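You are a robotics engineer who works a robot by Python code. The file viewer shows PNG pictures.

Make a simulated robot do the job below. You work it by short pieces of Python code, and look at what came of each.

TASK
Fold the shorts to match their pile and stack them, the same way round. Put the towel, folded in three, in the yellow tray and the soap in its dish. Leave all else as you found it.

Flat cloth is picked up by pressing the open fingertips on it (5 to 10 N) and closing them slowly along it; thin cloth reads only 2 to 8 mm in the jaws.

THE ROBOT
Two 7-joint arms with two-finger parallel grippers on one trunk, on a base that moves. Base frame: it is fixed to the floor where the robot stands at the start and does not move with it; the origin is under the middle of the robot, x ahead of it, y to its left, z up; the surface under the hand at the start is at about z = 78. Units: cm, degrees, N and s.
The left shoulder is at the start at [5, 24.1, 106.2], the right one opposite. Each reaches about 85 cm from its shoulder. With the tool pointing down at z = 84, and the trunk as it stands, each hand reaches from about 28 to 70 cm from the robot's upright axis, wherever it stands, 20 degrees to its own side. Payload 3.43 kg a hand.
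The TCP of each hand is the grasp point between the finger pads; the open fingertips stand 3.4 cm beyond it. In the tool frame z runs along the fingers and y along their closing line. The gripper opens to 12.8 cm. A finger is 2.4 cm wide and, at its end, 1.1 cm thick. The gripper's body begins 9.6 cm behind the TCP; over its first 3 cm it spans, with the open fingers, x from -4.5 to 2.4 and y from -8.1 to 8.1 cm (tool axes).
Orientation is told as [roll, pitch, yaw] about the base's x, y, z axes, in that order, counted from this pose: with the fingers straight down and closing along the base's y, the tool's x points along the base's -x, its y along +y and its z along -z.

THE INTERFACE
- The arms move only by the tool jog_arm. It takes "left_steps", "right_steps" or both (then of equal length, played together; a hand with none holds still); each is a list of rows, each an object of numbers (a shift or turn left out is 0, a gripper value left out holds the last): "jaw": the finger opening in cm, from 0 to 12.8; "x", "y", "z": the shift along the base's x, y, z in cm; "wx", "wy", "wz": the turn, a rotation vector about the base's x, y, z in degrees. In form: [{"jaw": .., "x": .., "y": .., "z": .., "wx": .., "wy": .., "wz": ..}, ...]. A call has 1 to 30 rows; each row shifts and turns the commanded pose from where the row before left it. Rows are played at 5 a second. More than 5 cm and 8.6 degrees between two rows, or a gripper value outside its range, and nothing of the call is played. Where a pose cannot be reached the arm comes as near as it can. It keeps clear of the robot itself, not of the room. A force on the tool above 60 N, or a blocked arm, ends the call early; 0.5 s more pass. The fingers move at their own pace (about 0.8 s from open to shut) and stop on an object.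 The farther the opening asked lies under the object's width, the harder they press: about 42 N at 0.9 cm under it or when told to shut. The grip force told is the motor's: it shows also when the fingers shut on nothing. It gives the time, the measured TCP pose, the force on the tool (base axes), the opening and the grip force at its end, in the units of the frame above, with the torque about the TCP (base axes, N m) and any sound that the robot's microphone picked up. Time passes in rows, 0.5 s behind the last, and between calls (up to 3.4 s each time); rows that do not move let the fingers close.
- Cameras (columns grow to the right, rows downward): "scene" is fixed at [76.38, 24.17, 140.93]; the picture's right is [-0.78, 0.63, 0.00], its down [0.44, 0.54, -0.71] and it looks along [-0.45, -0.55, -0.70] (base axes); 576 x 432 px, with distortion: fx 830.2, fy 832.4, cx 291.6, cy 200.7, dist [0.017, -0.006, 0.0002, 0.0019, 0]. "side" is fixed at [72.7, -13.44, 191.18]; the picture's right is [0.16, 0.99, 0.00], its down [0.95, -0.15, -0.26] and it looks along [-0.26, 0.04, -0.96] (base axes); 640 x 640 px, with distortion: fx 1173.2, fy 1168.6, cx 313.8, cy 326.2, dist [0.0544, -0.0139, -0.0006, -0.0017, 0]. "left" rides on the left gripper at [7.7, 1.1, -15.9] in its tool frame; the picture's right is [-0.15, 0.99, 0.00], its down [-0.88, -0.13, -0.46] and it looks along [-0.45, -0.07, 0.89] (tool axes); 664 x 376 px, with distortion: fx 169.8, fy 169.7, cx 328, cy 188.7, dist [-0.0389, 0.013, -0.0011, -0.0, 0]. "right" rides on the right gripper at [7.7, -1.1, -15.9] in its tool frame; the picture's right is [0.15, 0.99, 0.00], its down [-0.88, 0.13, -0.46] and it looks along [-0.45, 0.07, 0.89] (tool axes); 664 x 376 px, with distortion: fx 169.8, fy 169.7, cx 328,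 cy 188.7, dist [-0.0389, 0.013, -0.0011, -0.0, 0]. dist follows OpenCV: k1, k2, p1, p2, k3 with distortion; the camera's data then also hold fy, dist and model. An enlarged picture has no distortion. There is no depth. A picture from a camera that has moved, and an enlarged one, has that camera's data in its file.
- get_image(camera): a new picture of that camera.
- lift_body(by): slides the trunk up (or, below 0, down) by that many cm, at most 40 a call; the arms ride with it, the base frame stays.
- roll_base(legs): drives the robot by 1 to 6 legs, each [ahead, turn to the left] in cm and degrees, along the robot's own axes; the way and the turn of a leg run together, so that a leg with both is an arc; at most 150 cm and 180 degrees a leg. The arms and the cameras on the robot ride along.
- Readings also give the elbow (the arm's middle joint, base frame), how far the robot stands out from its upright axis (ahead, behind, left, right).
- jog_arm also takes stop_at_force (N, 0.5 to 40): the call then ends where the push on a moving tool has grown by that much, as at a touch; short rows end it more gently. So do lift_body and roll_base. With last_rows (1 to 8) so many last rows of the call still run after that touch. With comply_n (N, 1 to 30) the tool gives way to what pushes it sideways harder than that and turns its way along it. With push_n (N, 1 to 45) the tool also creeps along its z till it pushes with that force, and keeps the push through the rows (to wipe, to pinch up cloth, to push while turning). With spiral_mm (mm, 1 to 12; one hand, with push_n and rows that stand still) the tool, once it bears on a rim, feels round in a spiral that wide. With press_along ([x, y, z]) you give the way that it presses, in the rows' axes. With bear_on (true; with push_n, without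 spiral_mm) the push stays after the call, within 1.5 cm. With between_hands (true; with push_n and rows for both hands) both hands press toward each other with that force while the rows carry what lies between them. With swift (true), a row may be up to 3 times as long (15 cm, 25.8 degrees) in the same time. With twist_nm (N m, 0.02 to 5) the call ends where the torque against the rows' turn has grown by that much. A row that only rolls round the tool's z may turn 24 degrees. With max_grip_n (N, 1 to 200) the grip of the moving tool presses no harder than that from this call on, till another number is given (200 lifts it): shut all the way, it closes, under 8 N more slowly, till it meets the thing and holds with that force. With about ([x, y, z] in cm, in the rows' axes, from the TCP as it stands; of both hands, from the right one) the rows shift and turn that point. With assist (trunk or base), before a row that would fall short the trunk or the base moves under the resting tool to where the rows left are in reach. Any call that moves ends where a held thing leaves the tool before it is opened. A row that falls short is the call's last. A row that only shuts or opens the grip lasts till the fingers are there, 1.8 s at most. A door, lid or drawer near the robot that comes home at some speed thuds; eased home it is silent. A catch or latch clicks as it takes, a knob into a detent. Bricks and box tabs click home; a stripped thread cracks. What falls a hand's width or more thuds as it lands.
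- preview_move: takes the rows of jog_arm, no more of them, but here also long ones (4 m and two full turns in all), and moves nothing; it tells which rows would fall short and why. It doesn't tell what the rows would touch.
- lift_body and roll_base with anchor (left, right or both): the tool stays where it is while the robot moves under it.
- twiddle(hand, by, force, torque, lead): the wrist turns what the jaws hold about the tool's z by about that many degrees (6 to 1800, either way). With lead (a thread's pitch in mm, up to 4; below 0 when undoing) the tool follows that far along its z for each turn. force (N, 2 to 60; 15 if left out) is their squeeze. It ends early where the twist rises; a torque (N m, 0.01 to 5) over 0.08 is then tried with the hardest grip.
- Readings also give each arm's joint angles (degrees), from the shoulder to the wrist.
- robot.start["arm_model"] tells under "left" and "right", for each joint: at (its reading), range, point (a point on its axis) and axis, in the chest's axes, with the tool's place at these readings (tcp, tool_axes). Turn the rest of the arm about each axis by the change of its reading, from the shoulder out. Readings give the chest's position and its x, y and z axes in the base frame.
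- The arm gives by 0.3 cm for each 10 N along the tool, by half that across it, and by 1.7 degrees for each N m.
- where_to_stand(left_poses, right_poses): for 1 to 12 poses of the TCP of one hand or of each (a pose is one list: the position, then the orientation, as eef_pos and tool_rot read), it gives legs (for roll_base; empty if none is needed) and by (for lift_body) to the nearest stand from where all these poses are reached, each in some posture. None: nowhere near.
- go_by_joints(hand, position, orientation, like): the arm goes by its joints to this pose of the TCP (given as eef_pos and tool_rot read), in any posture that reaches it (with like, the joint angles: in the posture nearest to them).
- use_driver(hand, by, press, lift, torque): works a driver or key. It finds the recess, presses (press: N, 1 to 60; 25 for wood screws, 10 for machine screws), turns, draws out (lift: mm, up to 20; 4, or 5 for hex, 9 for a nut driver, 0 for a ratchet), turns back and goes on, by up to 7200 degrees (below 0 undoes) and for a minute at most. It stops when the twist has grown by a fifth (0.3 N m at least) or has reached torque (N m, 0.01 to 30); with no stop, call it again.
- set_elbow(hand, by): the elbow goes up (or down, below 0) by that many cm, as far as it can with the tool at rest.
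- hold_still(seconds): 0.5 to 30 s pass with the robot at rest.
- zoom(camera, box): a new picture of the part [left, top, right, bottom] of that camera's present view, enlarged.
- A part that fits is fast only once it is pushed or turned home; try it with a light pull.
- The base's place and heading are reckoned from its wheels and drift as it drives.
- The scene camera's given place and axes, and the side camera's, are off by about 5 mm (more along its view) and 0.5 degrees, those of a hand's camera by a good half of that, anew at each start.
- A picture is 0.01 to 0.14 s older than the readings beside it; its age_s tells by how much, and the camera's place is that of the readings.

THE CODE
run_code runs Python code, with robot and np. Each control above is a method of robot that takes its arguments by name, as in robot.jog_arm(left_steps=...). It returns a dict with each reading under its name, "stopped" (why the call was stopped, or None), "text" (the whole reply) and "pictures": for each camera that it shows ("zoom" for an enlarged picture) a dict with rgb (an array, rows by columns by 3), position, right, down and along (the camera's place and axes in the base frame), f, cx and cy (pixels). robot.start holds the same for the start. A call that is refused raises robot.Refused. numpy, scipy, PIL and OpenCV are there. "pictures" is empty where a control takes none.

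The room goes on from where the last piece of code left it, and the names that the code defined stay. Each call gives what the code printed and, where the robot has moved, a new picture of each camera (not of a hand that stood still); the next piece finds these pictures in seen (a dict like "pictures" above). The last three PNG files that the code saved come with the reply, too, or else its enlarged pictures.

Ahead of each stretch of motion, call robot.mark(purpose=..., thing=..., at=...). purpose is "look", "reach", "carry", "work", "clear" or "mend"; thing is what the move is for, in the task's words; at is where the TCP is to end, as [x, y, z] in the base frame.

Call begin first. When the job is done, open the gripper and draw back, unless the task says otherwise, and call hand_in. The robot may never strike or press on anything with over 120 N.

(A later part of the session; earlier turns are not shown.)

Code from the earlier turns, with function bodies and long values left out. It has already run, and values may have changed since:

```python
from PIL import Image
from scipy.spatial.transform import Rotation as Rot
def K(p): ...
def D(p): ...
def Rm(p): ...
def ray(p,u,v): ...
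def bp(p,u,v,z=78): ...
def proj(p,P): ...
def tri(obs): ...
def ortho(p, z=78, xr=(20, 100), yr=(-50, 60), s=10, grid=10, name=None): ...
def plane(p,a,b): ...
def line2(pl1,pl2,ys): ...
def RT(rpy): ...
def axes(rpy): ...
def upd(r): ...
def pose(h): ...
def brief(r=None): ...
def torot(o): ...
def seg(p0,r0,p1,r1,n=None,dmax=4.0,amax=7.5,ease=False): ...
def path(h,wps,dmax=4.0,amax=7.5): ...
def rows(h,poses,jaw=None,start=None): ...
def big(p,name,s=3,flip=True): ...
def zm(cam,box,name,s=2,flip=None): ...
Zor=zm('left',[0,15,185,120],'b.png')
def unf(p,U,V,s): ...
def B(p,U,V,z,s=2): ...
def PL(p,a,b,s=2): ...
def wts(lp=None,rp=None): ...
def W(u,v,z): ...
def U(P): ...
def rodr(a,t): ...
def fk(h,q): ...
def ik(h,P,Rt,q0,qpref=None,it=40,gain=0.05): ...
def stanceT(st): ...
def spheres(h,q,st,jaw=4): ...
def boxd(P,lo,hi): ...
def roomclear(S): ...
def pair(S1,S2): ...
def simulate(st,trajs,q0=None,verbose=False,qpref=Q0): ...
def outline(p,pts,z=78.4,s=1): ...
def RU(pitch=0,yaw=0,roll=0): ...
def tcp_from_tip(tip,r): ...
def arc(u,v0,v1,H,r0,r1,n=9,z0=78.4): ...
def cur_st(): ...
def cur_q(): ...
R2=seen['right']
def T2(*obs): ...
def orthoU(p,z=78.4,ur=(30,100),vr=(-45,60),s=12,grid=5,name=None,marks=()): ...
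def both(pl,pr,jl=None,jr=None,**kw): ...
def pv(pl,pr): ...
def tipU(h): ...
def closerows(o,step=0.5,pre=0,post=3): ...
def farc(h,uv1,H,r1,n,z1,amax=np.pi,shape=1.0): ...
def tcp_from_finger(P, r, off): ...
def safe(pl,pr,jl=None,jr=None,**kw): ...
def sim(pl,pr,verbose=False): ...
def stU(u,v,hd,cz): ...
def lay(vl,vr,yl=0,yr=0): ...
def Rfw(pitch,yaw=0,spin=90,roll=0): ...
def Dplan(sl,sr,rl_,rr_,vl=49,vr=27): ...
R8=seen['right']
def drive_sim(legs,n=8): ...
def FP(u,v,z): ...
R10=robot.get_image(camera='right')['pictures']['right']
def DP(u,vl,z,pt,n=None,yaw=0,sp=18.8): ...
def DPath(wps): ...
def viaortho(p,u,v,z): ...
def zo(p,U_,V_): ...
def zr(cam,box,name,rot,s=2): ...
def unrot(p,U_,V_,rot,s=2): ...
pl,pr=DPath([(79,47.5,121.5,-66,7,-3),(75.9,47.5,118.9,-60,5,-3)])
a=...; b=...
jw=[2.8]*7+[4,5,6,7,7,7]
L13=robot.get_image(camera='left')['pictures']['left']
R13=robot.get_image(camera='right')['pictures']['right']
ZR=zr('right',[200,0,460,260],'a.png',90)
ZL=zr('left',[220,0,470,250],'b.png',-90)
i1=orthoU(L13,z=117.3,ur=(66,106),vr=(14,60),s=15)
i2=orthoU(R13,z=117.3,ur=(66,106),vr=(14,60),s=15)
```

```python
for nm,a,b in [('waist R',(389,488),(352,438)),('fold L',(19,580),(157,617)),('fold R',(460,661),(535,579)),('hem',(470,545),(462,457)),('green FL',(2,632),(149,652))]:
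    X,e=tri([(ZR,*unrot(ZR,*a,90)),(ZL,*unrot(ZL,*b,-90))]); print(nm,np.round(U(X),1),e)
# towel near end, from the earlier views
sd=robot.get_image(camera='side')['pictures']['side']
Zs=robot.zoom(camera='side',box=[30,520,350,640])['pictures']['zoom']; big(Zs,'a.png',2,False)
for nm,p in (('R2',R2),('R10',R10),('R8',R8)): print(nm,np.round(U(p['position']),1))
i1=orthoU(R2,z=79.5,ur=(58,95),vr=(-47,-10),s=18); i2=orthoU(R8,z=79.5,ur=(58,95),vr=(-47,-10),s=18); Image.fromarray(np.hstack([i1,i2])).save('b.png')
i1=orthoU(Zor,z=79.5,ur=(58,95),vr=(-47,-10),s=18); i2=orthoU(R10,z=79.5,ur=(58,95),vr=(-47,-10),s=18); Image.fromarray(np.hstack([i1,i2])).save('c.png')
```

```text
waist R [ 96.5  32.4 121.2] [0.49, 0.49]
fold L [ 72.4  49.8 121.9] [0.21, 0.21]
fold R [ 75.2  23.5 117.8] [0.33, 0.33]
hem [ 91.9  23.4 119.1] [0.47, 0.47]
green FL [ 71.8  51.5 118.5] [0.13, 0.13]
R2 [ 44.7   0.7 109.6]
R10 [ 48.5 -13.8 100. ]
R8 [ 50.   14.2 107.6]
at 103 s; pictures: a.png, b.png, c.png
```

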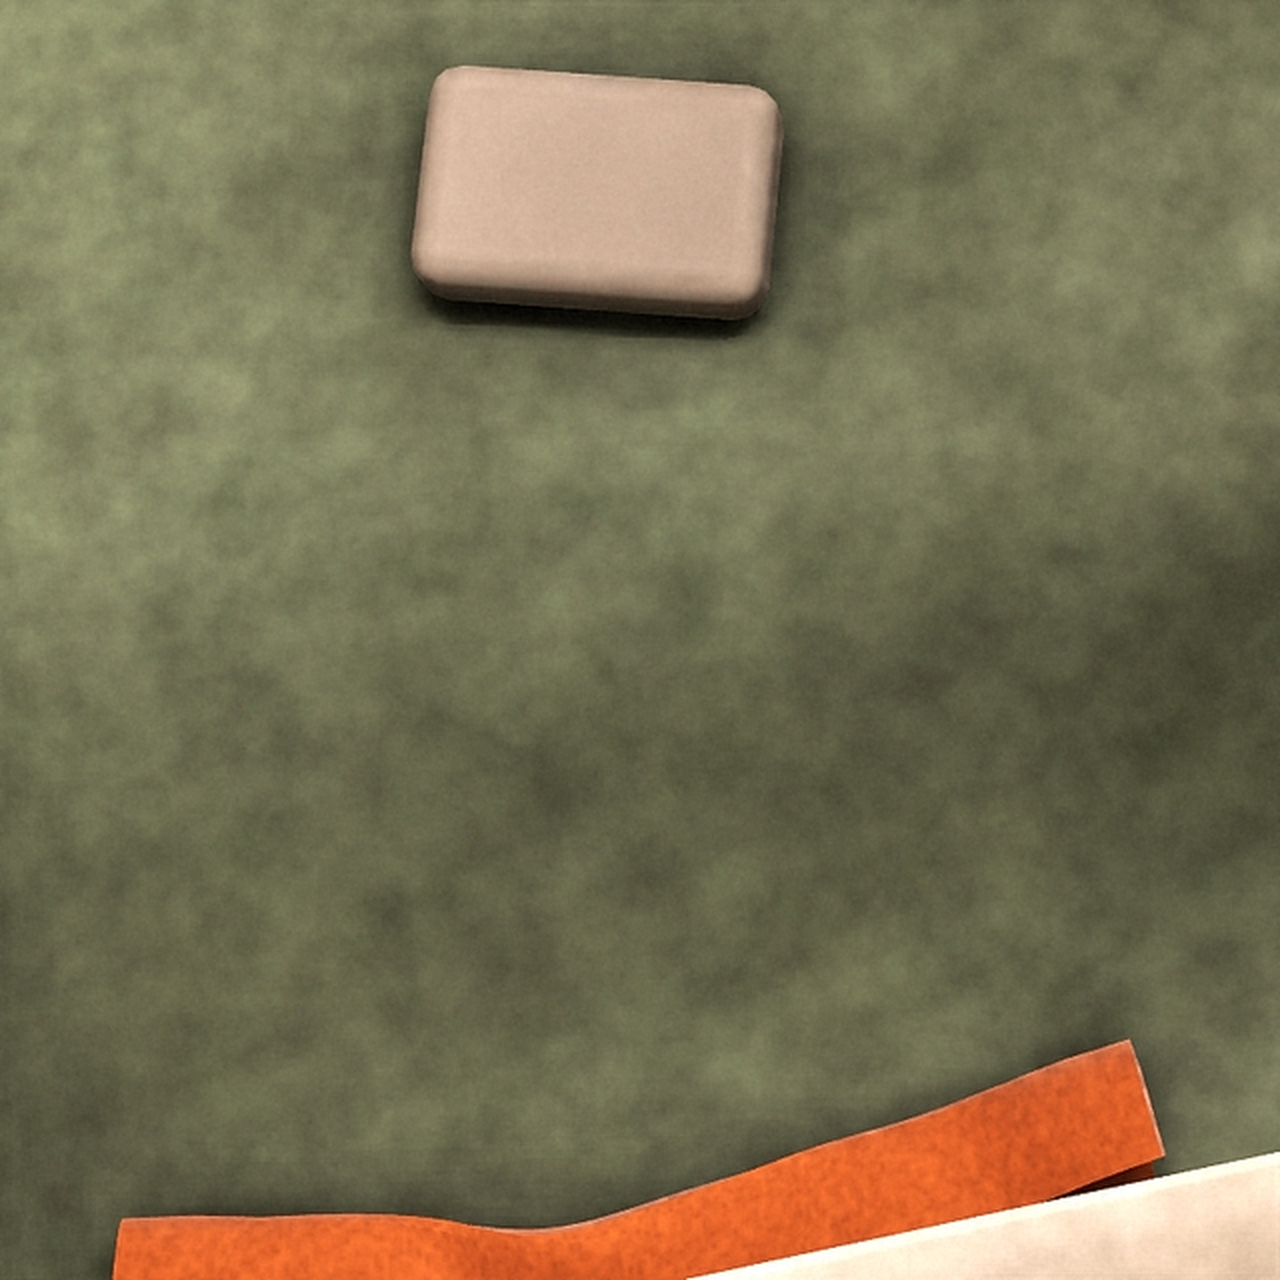

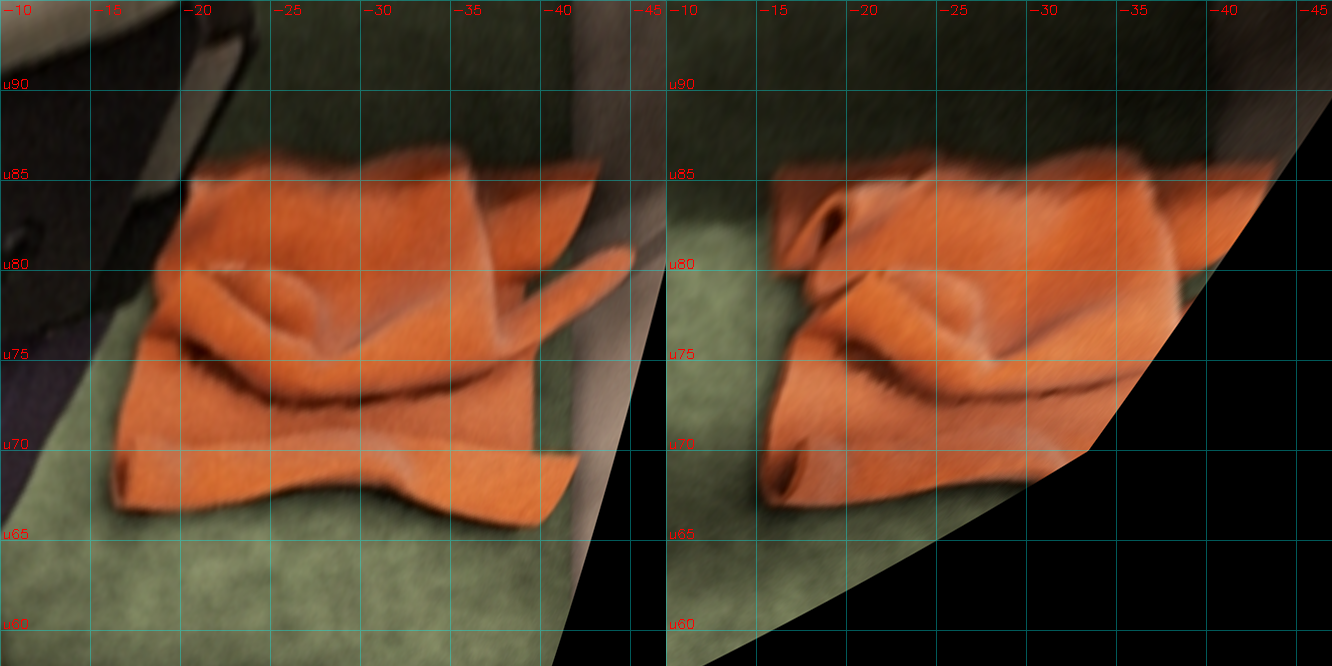

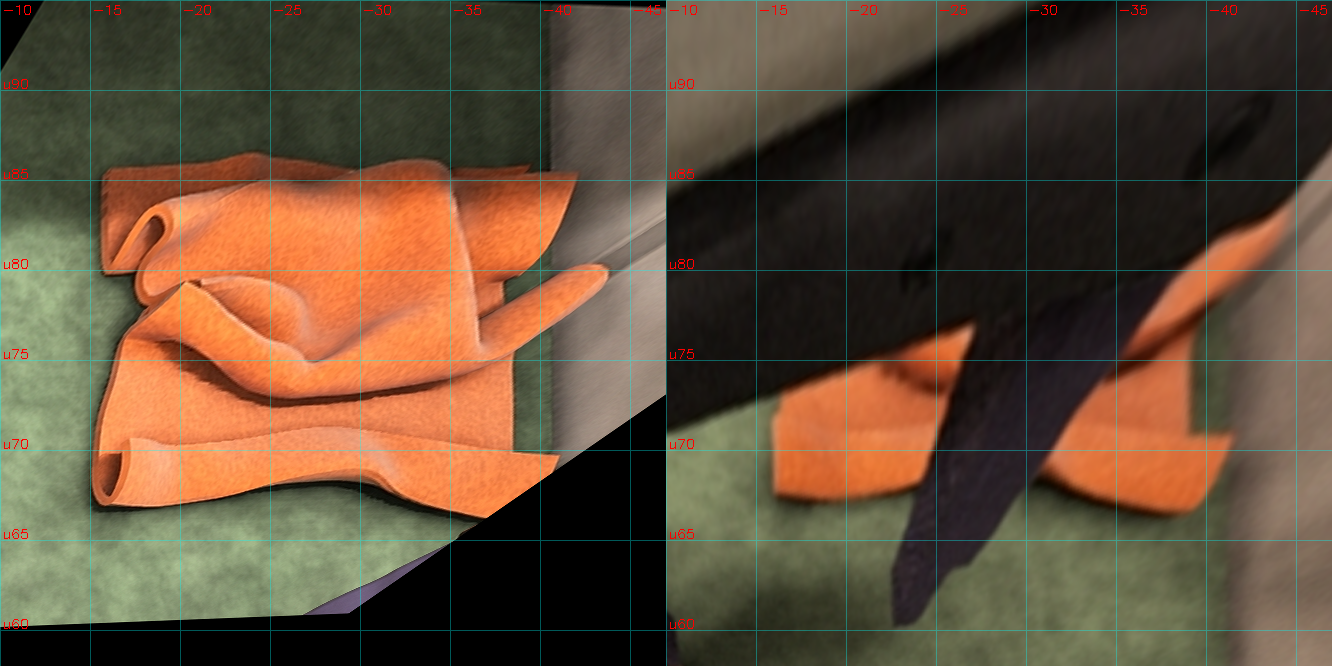

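```python
def relpose(h,st):
    p,r=pose(h); R0b,t0=stanceT(cur_st()); R1,t1=stanceT(st)
    return R1@(R0b.T@(p-t0))+t1, Rot.from_matrix(R1@R0b.T)*r
def chain(st,wl,wr,n=4,verbose=False):
    tr={}
    for h,w in (('left',wl),('right',wr)):
        p,r=relpose(h,st); L=[]
        for p1,r1 in w: L+=seg(p,r,p1,r1,n); p,r=p1,r1
        tr[h]=L
    res,out=simulate(st,tr,q0=cur_q(),qpref=None,verbose=verbose)
    end={h[0]+'end':round(out[h][-1][1]+out[h][-1][2]/3,1) for h in out}
    return {**res,**{k:float(v) for k,v in end.items()}},out
def TP(u,v,z,r): return (tcp_from_tip(W(u,v,z),r),r)
for s in [(15,25,-20),(14,18,-15),(14,18,-25),(14,12,-15),(12,12,-25)]:
  for cz in (106,114):
    for lr,rr_ in [(-40,-10),(-40,-20),(-30,-10)]:
        a=Rfw(-5,0,90,lr); b=Rfw(-5,0,-90,rr_)
        res,out=chain(stU(*s,cz),[TP(55,0,95,Rfw(-15,0,90,-25)),TP(64,-16,86,a),TP(67,-18.2,78.8,a)],[TP(55,-22,95,Rfw(-15,0,-90,0)),TP(63,-35,86,b),TP(66,-37.5,78.8,b)],n=3)
        print(s,cz,lr,rr_,{k:v for k,v in res.items() if k not in('lwall','lq4','rq4')})
```

```text
(15, 25, -20) 106 -40 -10 {'lerr': 0.0, 'lshelf': 3.4, 'llim': 5.4, 'rerr': 0.9, 'rshelf': 3.4, 'rwall': 5.1, 'rlim': 22.2, 'pair': 6.9, 'lend': 0.0, 'rend': 0.9}
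(15, 25, -20) 106 -40 -20 {'lerr': 0.0, 'lshelf': 3.4, 'llim': 5.4, 'rerr': 0.0, 'rshelf': 4.3, 'rwall': 7.2, 'rlim': 22.2, 'pair': 6.8, 'lend': 0.0, 'rend': 0.0}
(15, 25, -20) 106 -30 -10 {'lerr': 17.1, 'lshelf': 1.9, 'llim': 2.0, 'rerr': 0.9, 'rshelf': 3.4, 'rwall': 5.1, 'rlim': 22.2, 'pair': 5.8, 'lend': 17.1, 'rend': 0.9}
(15, 25, -20) 114 -40 -10 {'lerr': 8.8, 'lshelf': 3.4, 'llim': 2.0, 'rerr': 1.6, 'rshelf': 3.4, 'rwall': 5.4, 'rlim': 23.9, 'pair': 6.9, 'lend': 8.8, 'rend': 1.6}
(15, 25, -20) 114 -40 -20 {'lerr': 8.8, 'lshelf': 3.4, 'llim': 2.0, 'rerr': 0.0, 'rshelf': 4.3, 'rwall': 7.2, 'rlim': 23.9, 'pair': 6.8, 'lend': 8.8, 'rend': 0.0}
(15, 25, -20) 114 -30 -10 {'lerr': 17.4, 'lshelf': 1.4, 'llim': 2.0, 'rerr': 1.6, 'rshelf': 3.4, 'rwall': 5.4, 'rlim': 23.9, 'pair': 5.8, 'lend': 11.0, 'rend': 1.6}
(14, 18, -15) 106 -40 -10 {'lerr': 0.0, 'lshelf': 3.4, 'llim': 15.4, 'rerr': 0.0, 'rshelf': 3.8, 'rwall': 3.2, 'rlim': 21.6, 'pair': 7.1, 'lend': 0.0, 'rend': 0.0}
(14, 18, -15) 106 -40 -20 {'lerr': 0.0, 'lshelf': 3.4, 'llim': 15.4, 'rerr': 0.0, 'rshelf': 3.8, 'rwall': 3.2, 'rlim': 21.6, 'pair': 6.8, 'lend': 0.0, 'rend': 0.0}
(14, 18, -15) 106 -30 -10 {'lerr': 0.0, 'lshelf': 2.3, 'llim': 4.1, 'rerr': 0.0, 'rshelf': 3.8, 'rwall': 3.2, 'rlim': 21.6, 'pair': 5.8, 'lend': 0.0, 'rend': 0.0}
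(14, 18, -15) 114 -40 -10 {'lerr': 0.0, 'lshelf': 3.4, 'llim': 11.8, 'rerr': 0.0, 'rshelf': 3.8, 'rwall': 2.4, 'rlim': 23.1, 'pair': 7.1, 'lend': 0.0, 'rend': 0.0}
(14, 18, -15) 114 -40 -20 {'lerr': 0.0, 'lshelf': 3.4, 'llim': 11.8, 'rerr': 0.0, 'rshelf': 3.8, 'rwall': 2.4, 'rlim': 23.1, 'pair': 6.8, 'lend': 0.0, 'rend': 0.0}
(14, 18, -15) 114 -30 -10 {'lerr': 5.6, 'lshelf': 2.3, 'llim': 2.0, 'rerr': 0.0, 'rshelf': 3.8, 'rwall': 2.4, 'rlim': 23.1, 'pair': 5.8, 'lend': 5.6, 'rend': 0.0}
(14, 18, -25) 106 -40 -10 {'lerr': 0.0, 'lshelf': 3.2, 'llim': 33.2, 'rerr': 0.4, 'rshelf': 3.8, 'rwall': 4.8, 'rlim': 23.3, 'pair': 6.7, 'lend': 0.0, 'rend': 0.4}
(14, 18, -25) 106 -40 -20 {'lerr': 0.0, 'lshelf': 3.2, 'llim': 33.2, 'rerr': 0.0, 'rshelf': 4.1, 'rwall': 5.3, 'rlim': 23.3, 'pair': 6.7, 'lend': 0.0, 'rend': 0.0}
(14, 18, -25) 106 -30 -10 {'lerr': 0.0, 'lshelf': 2.2, 'llim': 25.1, 'rerr': 0.4, 'rshelf': 3.8, 'rwall': 4.8, 'rlim': 23.3, 'pair': 5.8, 'lend': 0.0, 'rend': 0.4}
(14, 18, -25) 114 -40 -10 {'lerr': 0.0, 'lshelf': 3.2, 'llim': 30.7, 'rerr': 1.3, 'rshelf': 3.7, 'rwall': 4.3, 'rlim': 24.8, 'pair': 6.7, 'lend': 0.0, 'rend': 1.3}
(14, 18, -25) 114 -40 -20 {'lerr': 0.0, 'lshelf': 3.2, 'llim': 30.7, 'rerr': 0.0, 'rshelf': 4.0, 'rwall': 4.3, 'rlim': 24.8, 'pair': 6.7, 'lend': 0.0, 'rend': 0.0}
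(14, 18, -25) 114 -30 -10 {'lerr': 0.0, 'lshelf': 2.2, 'llim': 22.9, 'rerr': 1.3, 'rshelf': 3.7, 'rwall': 4.3, 'rlim': 24.8, 'pair': 5.7, 'lend': 0.0, 'rend': 1.3}
(14, 12, -15) 106 -40 -10 {'lerr': 0.0, 'lshelf': 3.3, 'llim': 28.9, 'rerr': 0.0, 'rshelf': 3.5, 'rwall': -1.5, 'rlim': 21.8, 'pair': 7.1, 'lend': 0.0, 'rend': 0.0}
(14, 12, -15) 106 -40 -20 {'lerr': 0.0, 'lshelf': 3.3, 'llim': 28.9, 'rerr': 0.0, 'rshelf': 3.5, 'rwall': -1.5, 'rlim': 21.8, 'pair': 6.8, 'lend': 0.0, 'rend': 0.0}
(14, 12, -15) 106 -30 -10 {'lerr': 0.0, 'lshelf': 2.3, 'llim': 21.0, 'rerr': 0.0, 'rshelf': 3.5, 'rwall': -1.5, 'rlim': 21.8, 'pair': 5.8, 'lend': 0.0, 'rend': 0.0}
(14, 12, -15) 114 -40 -10 {'lerr': 0.0, 'lshelf': 3.3, 'llim': 26.5, 'rerr': 0.0, 'rshelf': 3.4, 'rwall': -2.4, 'rlim': 23.3, 'pair': 7.1, 'lend': 0.0, 'rend': 0.0}
(14, 12, -15) 114 -40 -20 {'lerr': 0.0, 'lshelf': 3.3, 'llim': 26.5, 'rerr': 0.0, 'rshelf': 3.4, 'rwall': -2.4, 'rlim': 23.3, 'pair': 6.8, 'lend': 0.0, 'rend': 0.0}
(14, 12, -15) 114 -30 -10 {'lerr': 0.0, 'lshelf': 2.2, 'llim': 19.0, 'rerr': 0.0, 'rshelf': 3.4, 'rwall': -2.4, 'rlim': 23.3, 'pair': 5.8, 'lend': 0.0, 'rend': 0.0}
(12, 12, -25) 106 -40 -10 {'lerr': 0.0, 'lshelf': 3.2, 'llim': 34.0, 'rerr': 0.0, 'rshelf': 4.0, 'rwall': 1.0, 'rlim': 23.6, 'pair': 6.7, 'lend': 0.0, 'rend': 0.0}
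(12, 12, -25) 106 -40 -20 {'lerr': 0.0, 'lshelf': 3.2, 'llim': 34.0, 'rerr': 0.0, 'rshelf': 3.9, 'rwall': 1.0, 'rlim': 23.6, 'pair': 6.7, 'lend': 0.0, 'rend': 0.0}
(12, 12, -25) 106 -30 -10 {'lerr': 0.0, 'lshelf': 2.2, 'llim': 34.0, 'rerr': 0.0, 'rshelf': 4.0, 'rwall': 1.0, 'rlim': 23.6, 'pair': 5.8, 'lend': 0.0, 'rend': 0.0}
(12, 12, -25) 114 -40 -10 {'lerr': 0.0, 'lshelf': 3.2, 'llim': 35.7, 'rerr': 0.7, 'rshelf': 4.0, 'rwall': -0.0, 'rlim': 25.0, 'pair': 6.7, 'lend': 0.0, 'rend': 0.7}
(12, 12, -25) 114 -40 -20 {'lerr': 0.0, 'lshelf': 3.2, 'llim': 35.7, 'rerr': 0.0, 'rshelf': 3.8, 'rwall': -0.0, 'rlim': 25.0, 'pair': 6.7, 'lend': 0.0, 'rend': 0.0}
(12, 12, -25) 114 -30 -10 {'lerr': 0.0, 'lshelf': 2.2, 'llim': 35.0, 'rerr': 0.7, 'rshelf': 4.0, 'rwall': -0.0, 'rlim': 25.0, 'pair': 5.8, 'lend': 0.0, 'rend': 0.7}
at 103 s; pictures: none, as the robot has not moved
```

```python
legs=[[0,-33]]; drive_sim(legs)
robot.mark(purpose='reach',thing='towel, near end',at=list(W(66,-37,82)))
r=robot.roll_base(legs=legs); brief(r)
r=robot.lift_body(by=-15.5); brief(r)
a=Rfw(-14,0,90,-44); b=Rfw(-14,0,-90,-28)
pl=path('left',[(*TP(60,-2,98,Rfw(-22,-8,90,-34)),7),(*TP(64,-17,85.5,a),6)])
pr=path('right',[(*TP(57,-24,98,Rfw(-22,-8,-90,-12)),7),(*TP(63,-36.5,85.5,b),6)])
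print(sim(pl,pr)); print(pv(pl,pr))
```

```text
end [16.5 25.6] -25.7 {'shelf': 22.6, 'wall': 17.4, 'table': 37.8, 'umin': 4.6, 'hip': 33.0}
t=105.6 stopped=None base=[15.04, 26.4, -22.6] chest=[15.29, 26.21, 121.71] out=[50.0, 28.0, 51.0, 46.0]
  left: [60.29, 20.1, 133.29] [-45.8, 8.5, 51.0] F=[0.6, 0.9, 1.4] open=6.97 grip=0.0 elbow=[50.3, 60.9, 139.4] q=[141.6, 47.1, -91.9, 113.7, -76.4, 75.3, -30.1]
  right: [50.23, 2.48, 133.31] [45.4, 8.8, -111.7] F=[-0.5, 2.4, 0.0] open=7.03 grip=0.1 elbow=[24.5, -20.0, 138.7] q=[127.2, 32.6, -69.8, 114.3, -89.1, 100.5, -3.7]
t=108.0 stopped=None base=[15.04, 26.4, -22.7] chest=[15.29, 26.24, 106.25] out=[50.0, 28.0, 51.0, 46.0]
  left: [60.28, 20.12, 117.88] [-45.9, 8.5, 51.0] F=[2.3, 3.9, 0.8] open=6.97 grip=0.0 elbow=[50.3, 60.9, 123.9] q=[141.6, 47.1, -91.9, 113.6, -76.4, 75.3, -30.1]
  right: [50.25, 2.49, 117.9] [45.5, 8.8, -111.7] F=[0.1, 1.7, -0.4] open=7.03 grip=0.1 elbow=[24.4, -20.0, 123.2] q=[127.2, 32.6, -69.8, 114.2, -89.1, 100.5, -3.8]
{'lerr': 0.0, 'lshelf': 5.0, 'lwall': 29.9, 'lq4': 71.6, 'llim': 25.8, 'rerr': 0.0, 'rshelf': 8.2, 'rwall': 9.0, 'rq4': 65.9, 'rlim': 21.4, 'pair': 5.9}
every row is in reach
at 108 s; pictures: scene, right, left, side
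```

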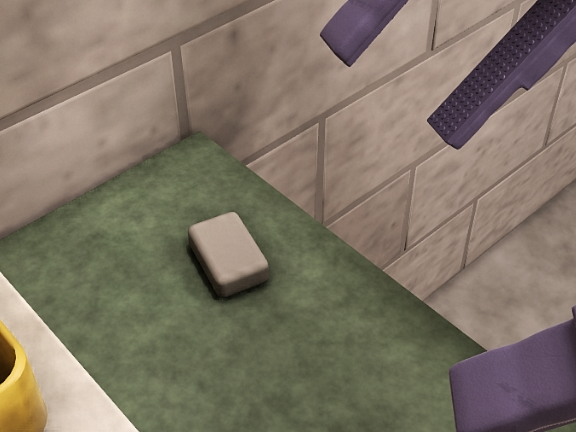

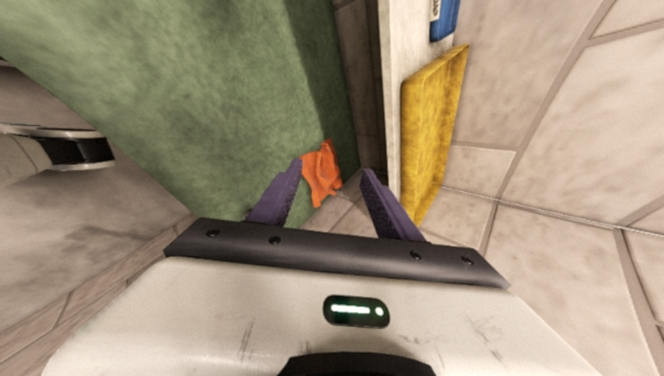

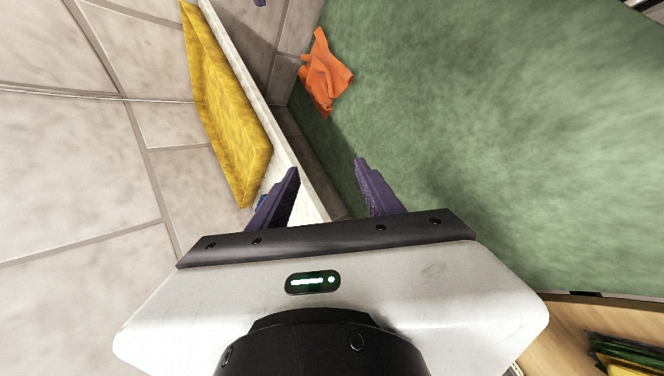

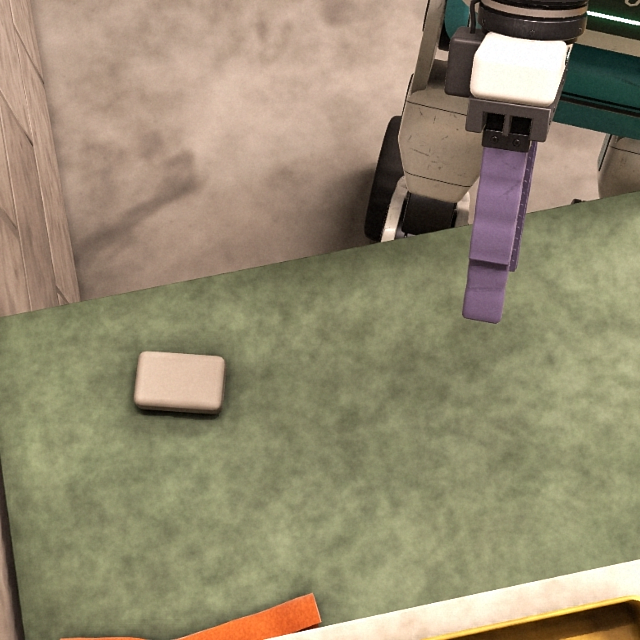

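```python
r=safe(pl,pr,jl=6.5,jr=6.8); print(tipU('left'),tipU('right'))
L14=robot.get_image(camera='left')['pictures']['left']; R14=robot.get_image(camera='right')['pictures']['right']
ZL=zr('left',[170,0,440,220],'a.png',0); ZR=zr('right',[230,20,500,230],'b.png',0)
i1=orthoU(ZL,z=79,ur=(58,90),vr=(-47,-10),s=18); i2=orthoU(ZR,z=79,ur=(58,90),vr=(-47,-10),s=18); Image.fromarray(np.hstack([i1,i2])).save('c.png')
```

```text
t=111.8 stopped=None base=[15.04, 26.4, -22.7] chest=[15.3, 26.24, 106.24] out=[73.0, 28.0, 30.0, 47.0]
  left: [64.07, -11.57, 87.79] [-19.2, 42.2, 79.5] F=[0.0, 2.2, 0.7] open=6.46 grip=0.1 elbow=[57.3, 34.0, 110.0] q=[98.0, 2.0, -105.5, 72.1, -98.5, 35.7, 9.6]
  right: [63.83, -31.73, 88.43] [15.6, -27.1, -94.6] F=[-1.1, 0.9, 0.6] open=6.73 grip=0.0 elbow=[28.4, -23.4, 108.4] q=[95.0, 36.2, -94.3, 67.4, -115.4, 80.9, -78.3]
  >> left joints allow a turn about the tool's z of: [180.0, -170.0] | right joints allow a turn about the tool's z of: [260.0, -90.0]
[ 64.02 -17.04  85.41] [ 62.92 -36.41  85.51]
at 112 s; pictures: scene, right, left, side, a.png, b.png, c.png
```

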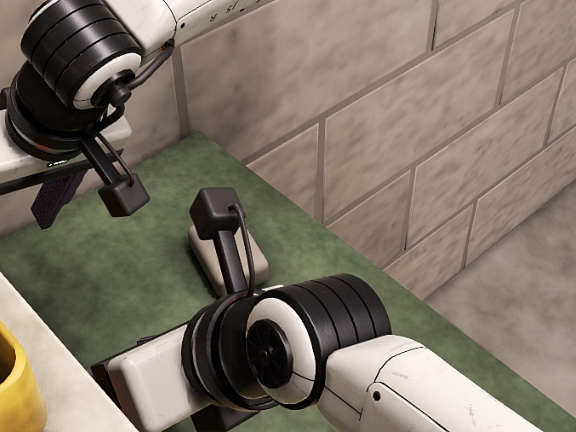

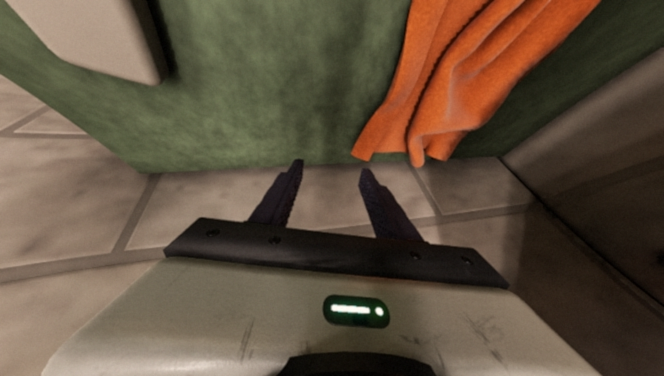

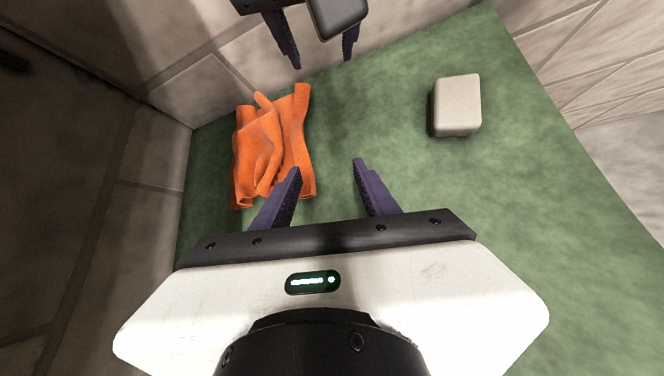

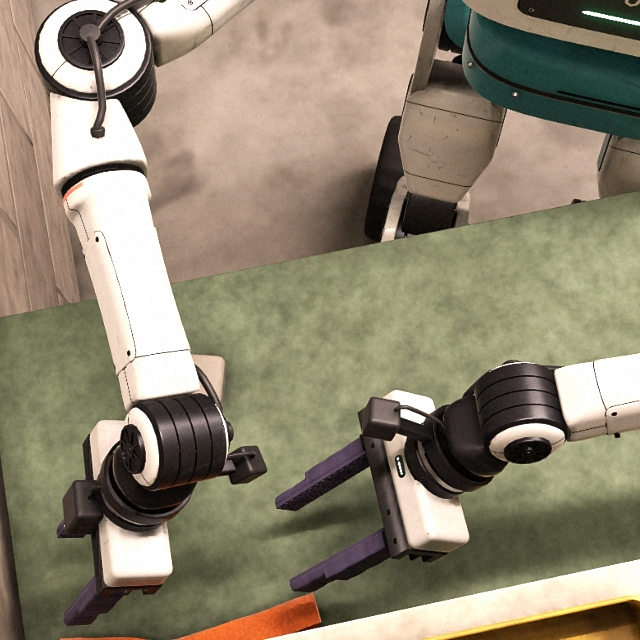

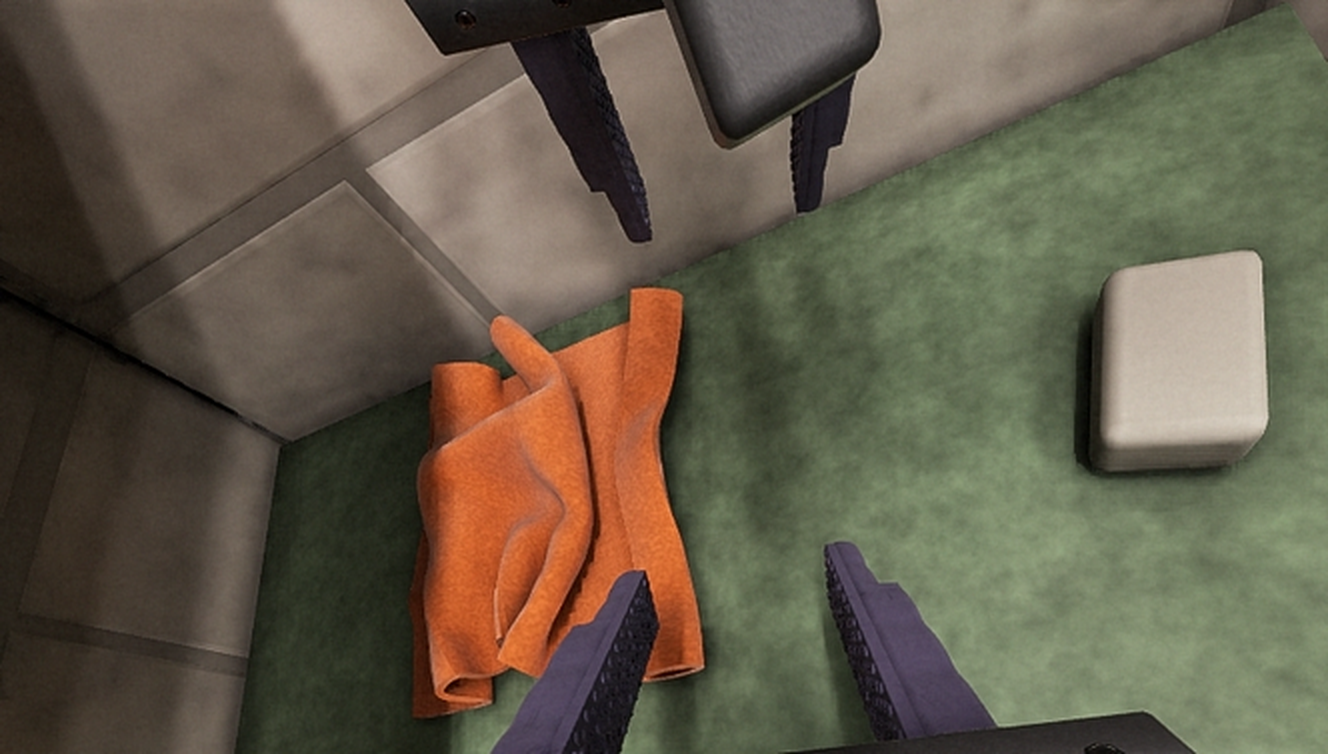

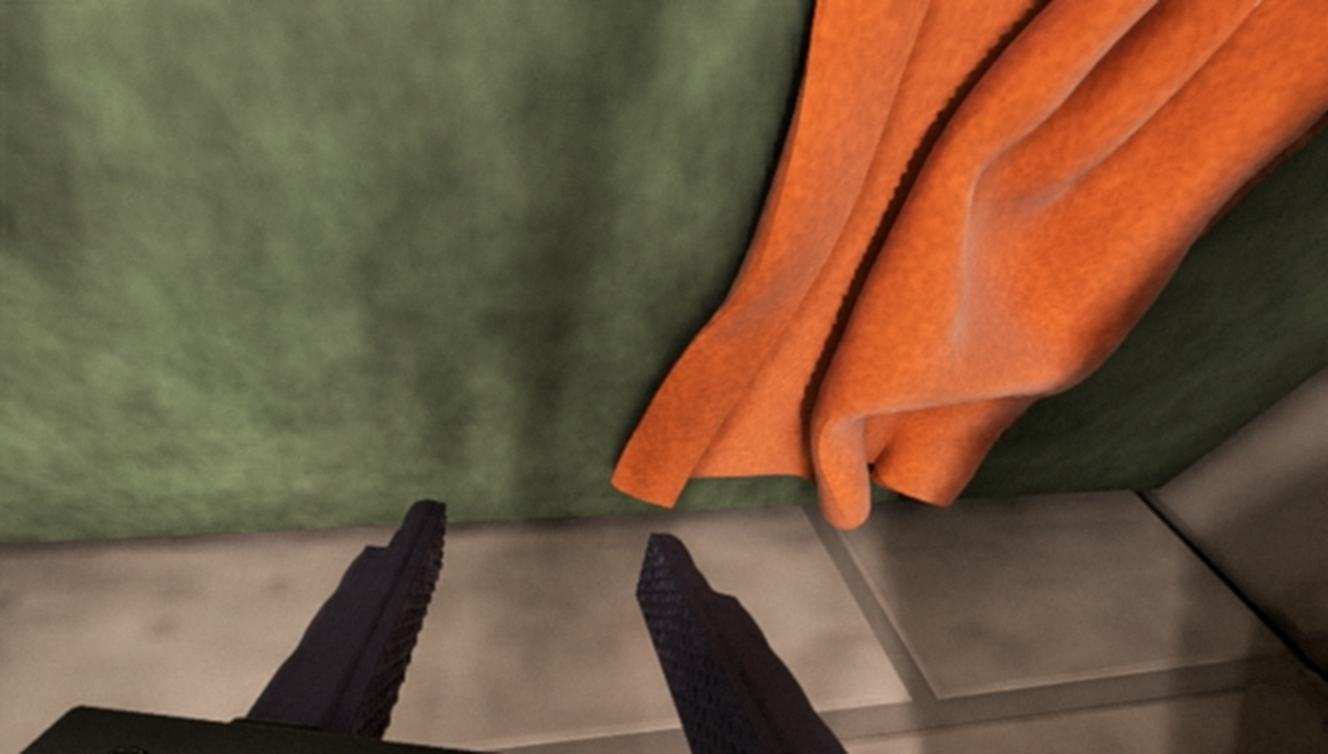

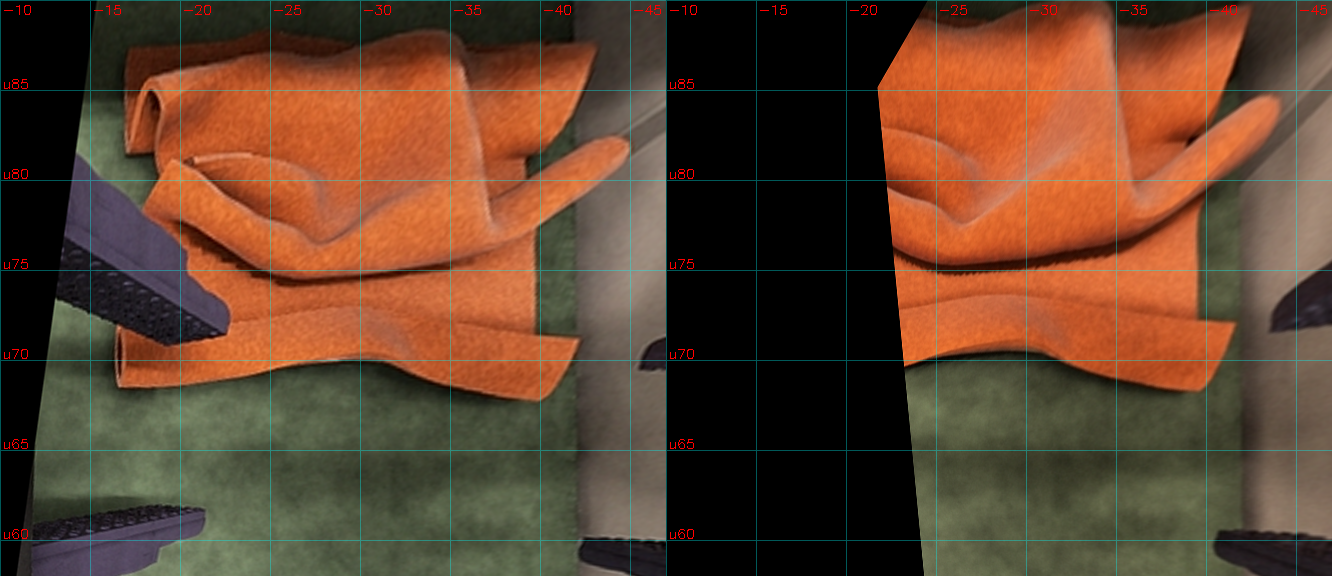

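```python
def z0(p,U_,V_): return (p,(U_+0.5)/2-0.5,(V_+0.5)/2-0.5)
for nm,a_,b_ in [('flap R corner',(631,289),(671,507)),('fold R',(682,296),(612,484)),('ear tip',(497,317),(848,528)),('dimple',(562,510),(975,178)),('table corner',(288,442),(1142,490))]:
    X,e=tri([z0(ZL,*a_),z0(ZR,*b_)]); print(nm,np.round(U(X),1),e)
for z in (78.3,79,80): print(z,'fold L',np.round(U(bp(*z0(ZL,704,668),z)),1),'flap edge',np.round(U(bp(*z0(ZL,633,562),z)),1))
X,e=tri([z0(ZL,682,296),(Zs,122/2,1219/2)]);print('fold R via side',np.round(U(X),1),e)
print('side: flap L corner, fold L',[np.round(U(bp(Zs,q[0]/2,q[1]/2,z)),1) for q,z in (((1165,1155),80.2),((1130,1040),79))],'fold R',np.round(U(bp(Zs,61,609.5,79)),1))
print('table front in L14',[np.round(U(bp(L14,*q,78)),1) for q in ((487,2),(575,132),(660,240))])
```

```text
flap R corner [ 69.3 -37.3  82.8] [0.11, 0.11]
fold R [ 67.1 -37.3  81.3] [0.21, 0.21]
ear tip [ 76.8 -37.3  84.4] [0.08, 0.08]
dimple [ 74.5 -25.6  82. ] [0.06, 0.06]
table corner [100.  -40.1  80.4] [0.07, 0.07]
78.3 fold L [ 68.8 -16.7  78.3] flap edge [ 72.5 -23.6  78.3]
79 fold L [ 68.5 -16.5  79. ] flap edge [ 72.1 -23.2  79. ]
80 fold L [ 68.1 -16.2  80. ] flap edge [ 71.5 -22.6  80. ]
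fold R via side [ 67.  -39.3  79.7] [0.5, 0.5]
side: flap L corner, fold L [array([ 70.1, -15.9,  80.2]), array([ 67.3, -16.1,  79. ])] fold R [ 66.5 -39.6  79. ]
table front in L14 [array([ 36.3, -43. ,  78. ]), array([ 35.8, -18.1,  78. ]), array([35.7, -6.1, 78. ])]
at 112 s; pictures: none, as the robot has not moved
```

```python
a1=Rfw(-9,0,90,-44); b1=Rfw(-9,0,-90,-34); a0=Rfw(-2,0,90,-44); b0=Rfw(-2,0,-90,-33)
pl=path('left',[(*TP(70.0,-19.1,82.8,a1),4),(*TP(70.0,-19.1,79.7,a0),4)])
pr=path('right',[(*TP(69.5,-37.6,82.5,b1),4),(*TP(69.5,-37.7,79.5,b0),4)])
print(sim(pl,pr))
r=safe(pl,pr,jl=5.2,jr=5.6); print(tipU('left'),tipU('right'))
ZL=zr('left',[220,60,440,220],'a.png',0); ZR=zr('right',[230,80,440,220],'b.png',0)
```

```text
{'lerr': 0.0, 'lshelf': 4.7, 'lwall': 27.8, 'lq4': 31.0, 'llim': 13.8, 'rerr': 2.3, 'rshelf': 2.7, 'rwall': 8.5, 'rq4': 4.0, 'rlim': 22.5, 'pair': 2.0}
Traceback (most recent call last):
  File "code59", line 6, in <module>
    r=safe(pl,pr,jl=5.2,jr=5.6); print(tipU('left'),tipU('right'))
  File "code31", line 6, in safe
    if 'every row is in reach' not in t: raise RuntimeError(t)
                                         ^^^^^^^^^^^^^^^^^^^^^
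RuntimeError: right hand would fall short: row 6, 7, 8 (row 6: the arm is stretched; short by 0.4 cm and 1.0 degrees; no clear posture reaches the last pose from here; it does with the base 10.0 cm ahead and 0.0 to the left; it does with the tool turned by [1.0, -25.0, 16.0] degrees about the base axes; with assist the robot looks for a place from which the rows are in reach)
at 112 s; pictures: scene, side
```

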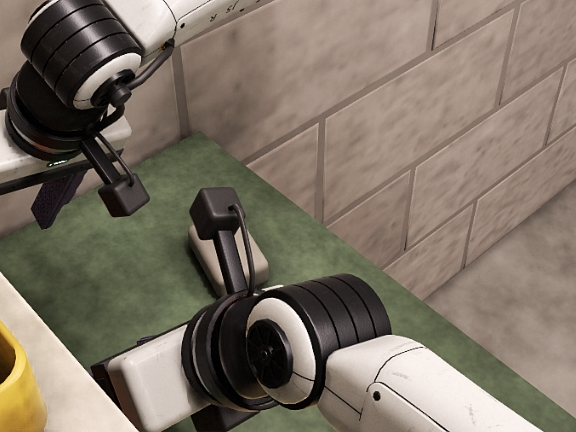

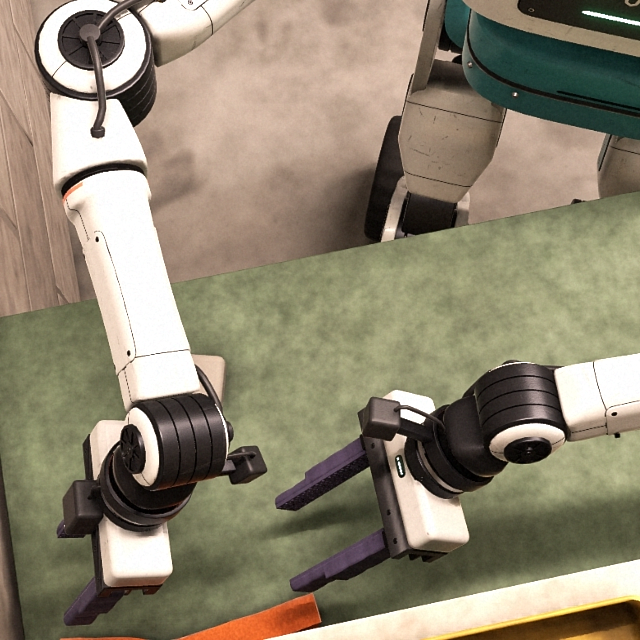

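```python
drive_sim([[4,0]])
r=robot.roll_base(legs=[[4,0]]); brief(r)
pl=path('left',[(*TP(70.0,-19.1,82.8,a1),3),(*TP(70.0,-19.1,79.7,a0),4)])
pr=path('right',[(*TP(69.5,-37.6,82.5,b1),3),(*TP(69.5,-37.7,79.5,b0),4)])
print(sim(pl,pr))
r=safe(pl,pr,jl=5.2,jr=5.6); print(tipU('left'),tipU('right'))
ZL=zr('left',[220,60,440,220],'a.png',0); ZR=zr('right',[230,80,440,220],'b.png',0)
```

```text
end [19.9 23.9] -25.5 {'shelf': 2.9, 'wall': 7.4, 'table': 9.9, 'umin': 4.9, 'hip': 36.3}
t=114.3 stopped=stopped in leg 1: the robot was blocked (the scanner: something stands in the base's way); the commanded pose is now the measured one base=[16.08, 25.91, -22.6] chest=[16.31, 25.82, 106.24] out=[73.0, 28.0, 30.0, 47.0]
  left: [65.07, -12.0, 87.79] [-19.1, 42.2, 79.5] F=[-0.7, 2.0, 1.3] open=6.46 grip=0.0 elbow=[58.3, 33.6, 110.0] q=[98.0, 2.1, -105.5, 72.1, -98.5, 35.7, 9.6]
  right: [64.83, -32.17, 88.41] [15.6, -27.0, -94.7] F=[-0.3, -0.2, -1.1] open=6.73 grip=0.1 elbow=[29.4, -23.8, 108.4] q=[95.0, 36.2, -94.3, 67.4, -115.3, 80.9, -78.3]
  >> stops so far: 1 | stopped in leg 1: the robot was blocked (the scanner: something stands in the base's way); the commanded pose is now the measured one
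{'lerr': 0.0, 'lshelf': 4.5, 'lwall': 27.8, 'lq4': 39.0, 'llim': 17.3, 'rerr': 1.6, 'rshelf': 2.6, 'rwall': 8.4, 'rq4': 4.0, 'rlim': 21.8, 'pair': 1.8}
Traceback (most recent call last):
  File "code60", line 7, in <module>
    r=safe(pl,pr,jl=5.2,jr=5.6); print(tipU('left'),tipU('right'))
  File "code31", line 6, in safe
    if 'every row is in reach' not in t: raise RuntimeError(t)
                                         ^^^^^^^^^^^^^^^^^^^^^
RuntimeError: right hand would fall short: row 7 (row 7: the arm is stretched; short by 0.8 cm and 2.0 degrees; no clear posture reaches the last pose from here; it does with the base 10.0 cm ahead and 0.0 to the left; it does with the tool turned by [0.0, -13.0, 8.0] degrees about the base axes; with assist the robot looks for a place from which the rows are in reach)
at 114 s; pictures: scene, right, left, side
```

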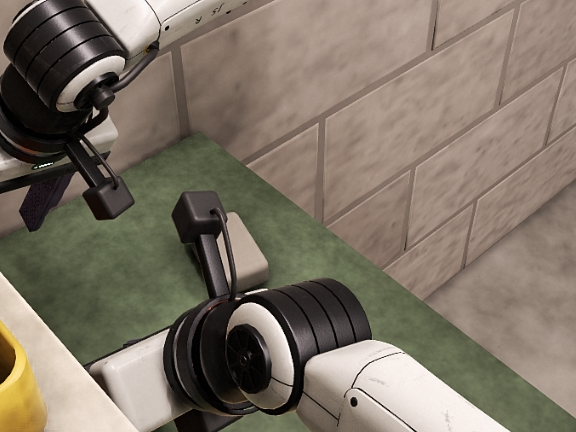

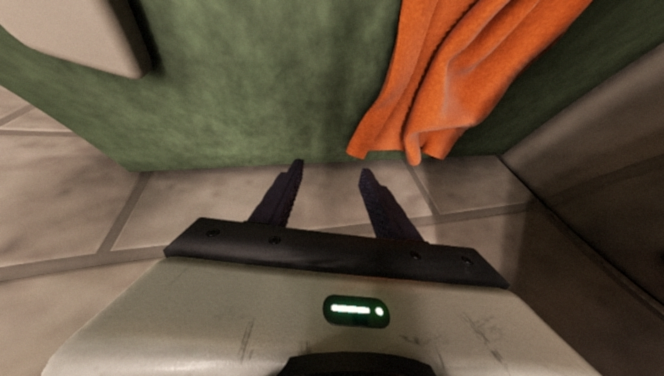

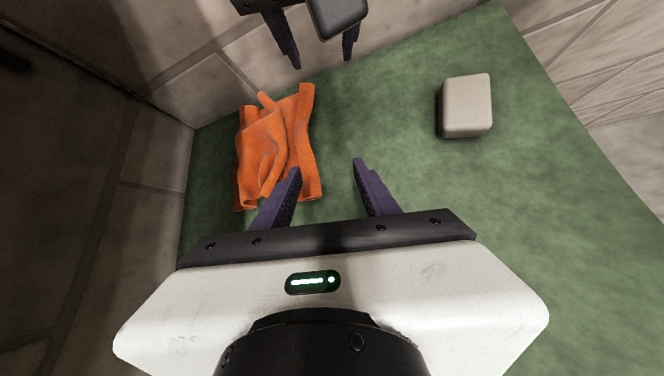

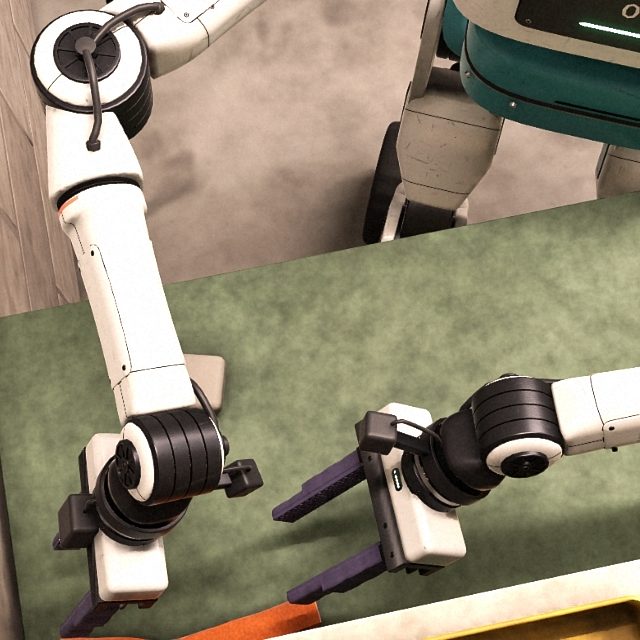

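```python
b1=Rfw(-9,9,-90,-34); b0=Rfw(-3,11,-90,-33)
pl=path('left',[(*TP(70.0,-19.1,82.8,a1),3),(*TP(70.0,-19.1,79.7,a0),4)])
pr=path('right',[(*TP(69.5,-37.6,82.5,b1),3),(*TP(69.5,-37.6,79.5,b0),4)])
print(sim(pl,pr))
r=safe(pl,pr,jl=5.2,jr=5.9); print(tipU('left'),tipU('right'))
ZL=zr('left',[220,60,440,220],'a.png',0); ZR=zr('right',[230,80,440,220],'b.png',0)
```

```text
{'lerr': 0.0, 'lshelf': 4.5, 'lwall': 27.8, 'lq4': 39.0, 'llim': 17.3, 'rerr': 0.0, 'rshelf': 4.2, 'rwall': 8.3, 'rq4': 34.1, 'rlim': 36.6, 'pair': 3.2}
t=116.6 stopped=None base=[16.08, 25.91, -22.6] chest=[16.31, 25.82, 106.24] out=[78.0, 28.0, 30.0, 38.0]
  left: [70.6, -13.28, 82.04] [-2.8, 44.1, 90.8] F=[0.2, 1.2, 3.7] open=5.17 grip=0.1 elbow=[56.5, 30.1, 102.4] q=[83.0, -5.0, -92.3, 40.8, -76.1, 42.0, -27.9]
  right: [70.66, -32.41, 82.39] [3.6, -33.1, -78.1] F=[-1.3, 0.0, 1.1] open=5.94 grip=0.1 elbow=[36.9, -16.5, 105.1] q=[88.4, 16.8, -97.8, 36.4, -116.4, 73.2, -99.5]
  >> left joints allow a turn about the tool's z of: [140.0, -210.0] | right joints allow a turn about the tool's z of: [280.0, -70.0] | stops so far: 1
[ 69.95 -19.08  79.6 ] [ 69.5  -37.62  79.55]
at 117 s; pictures: scene, right, left, side, a.png, b.png
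```

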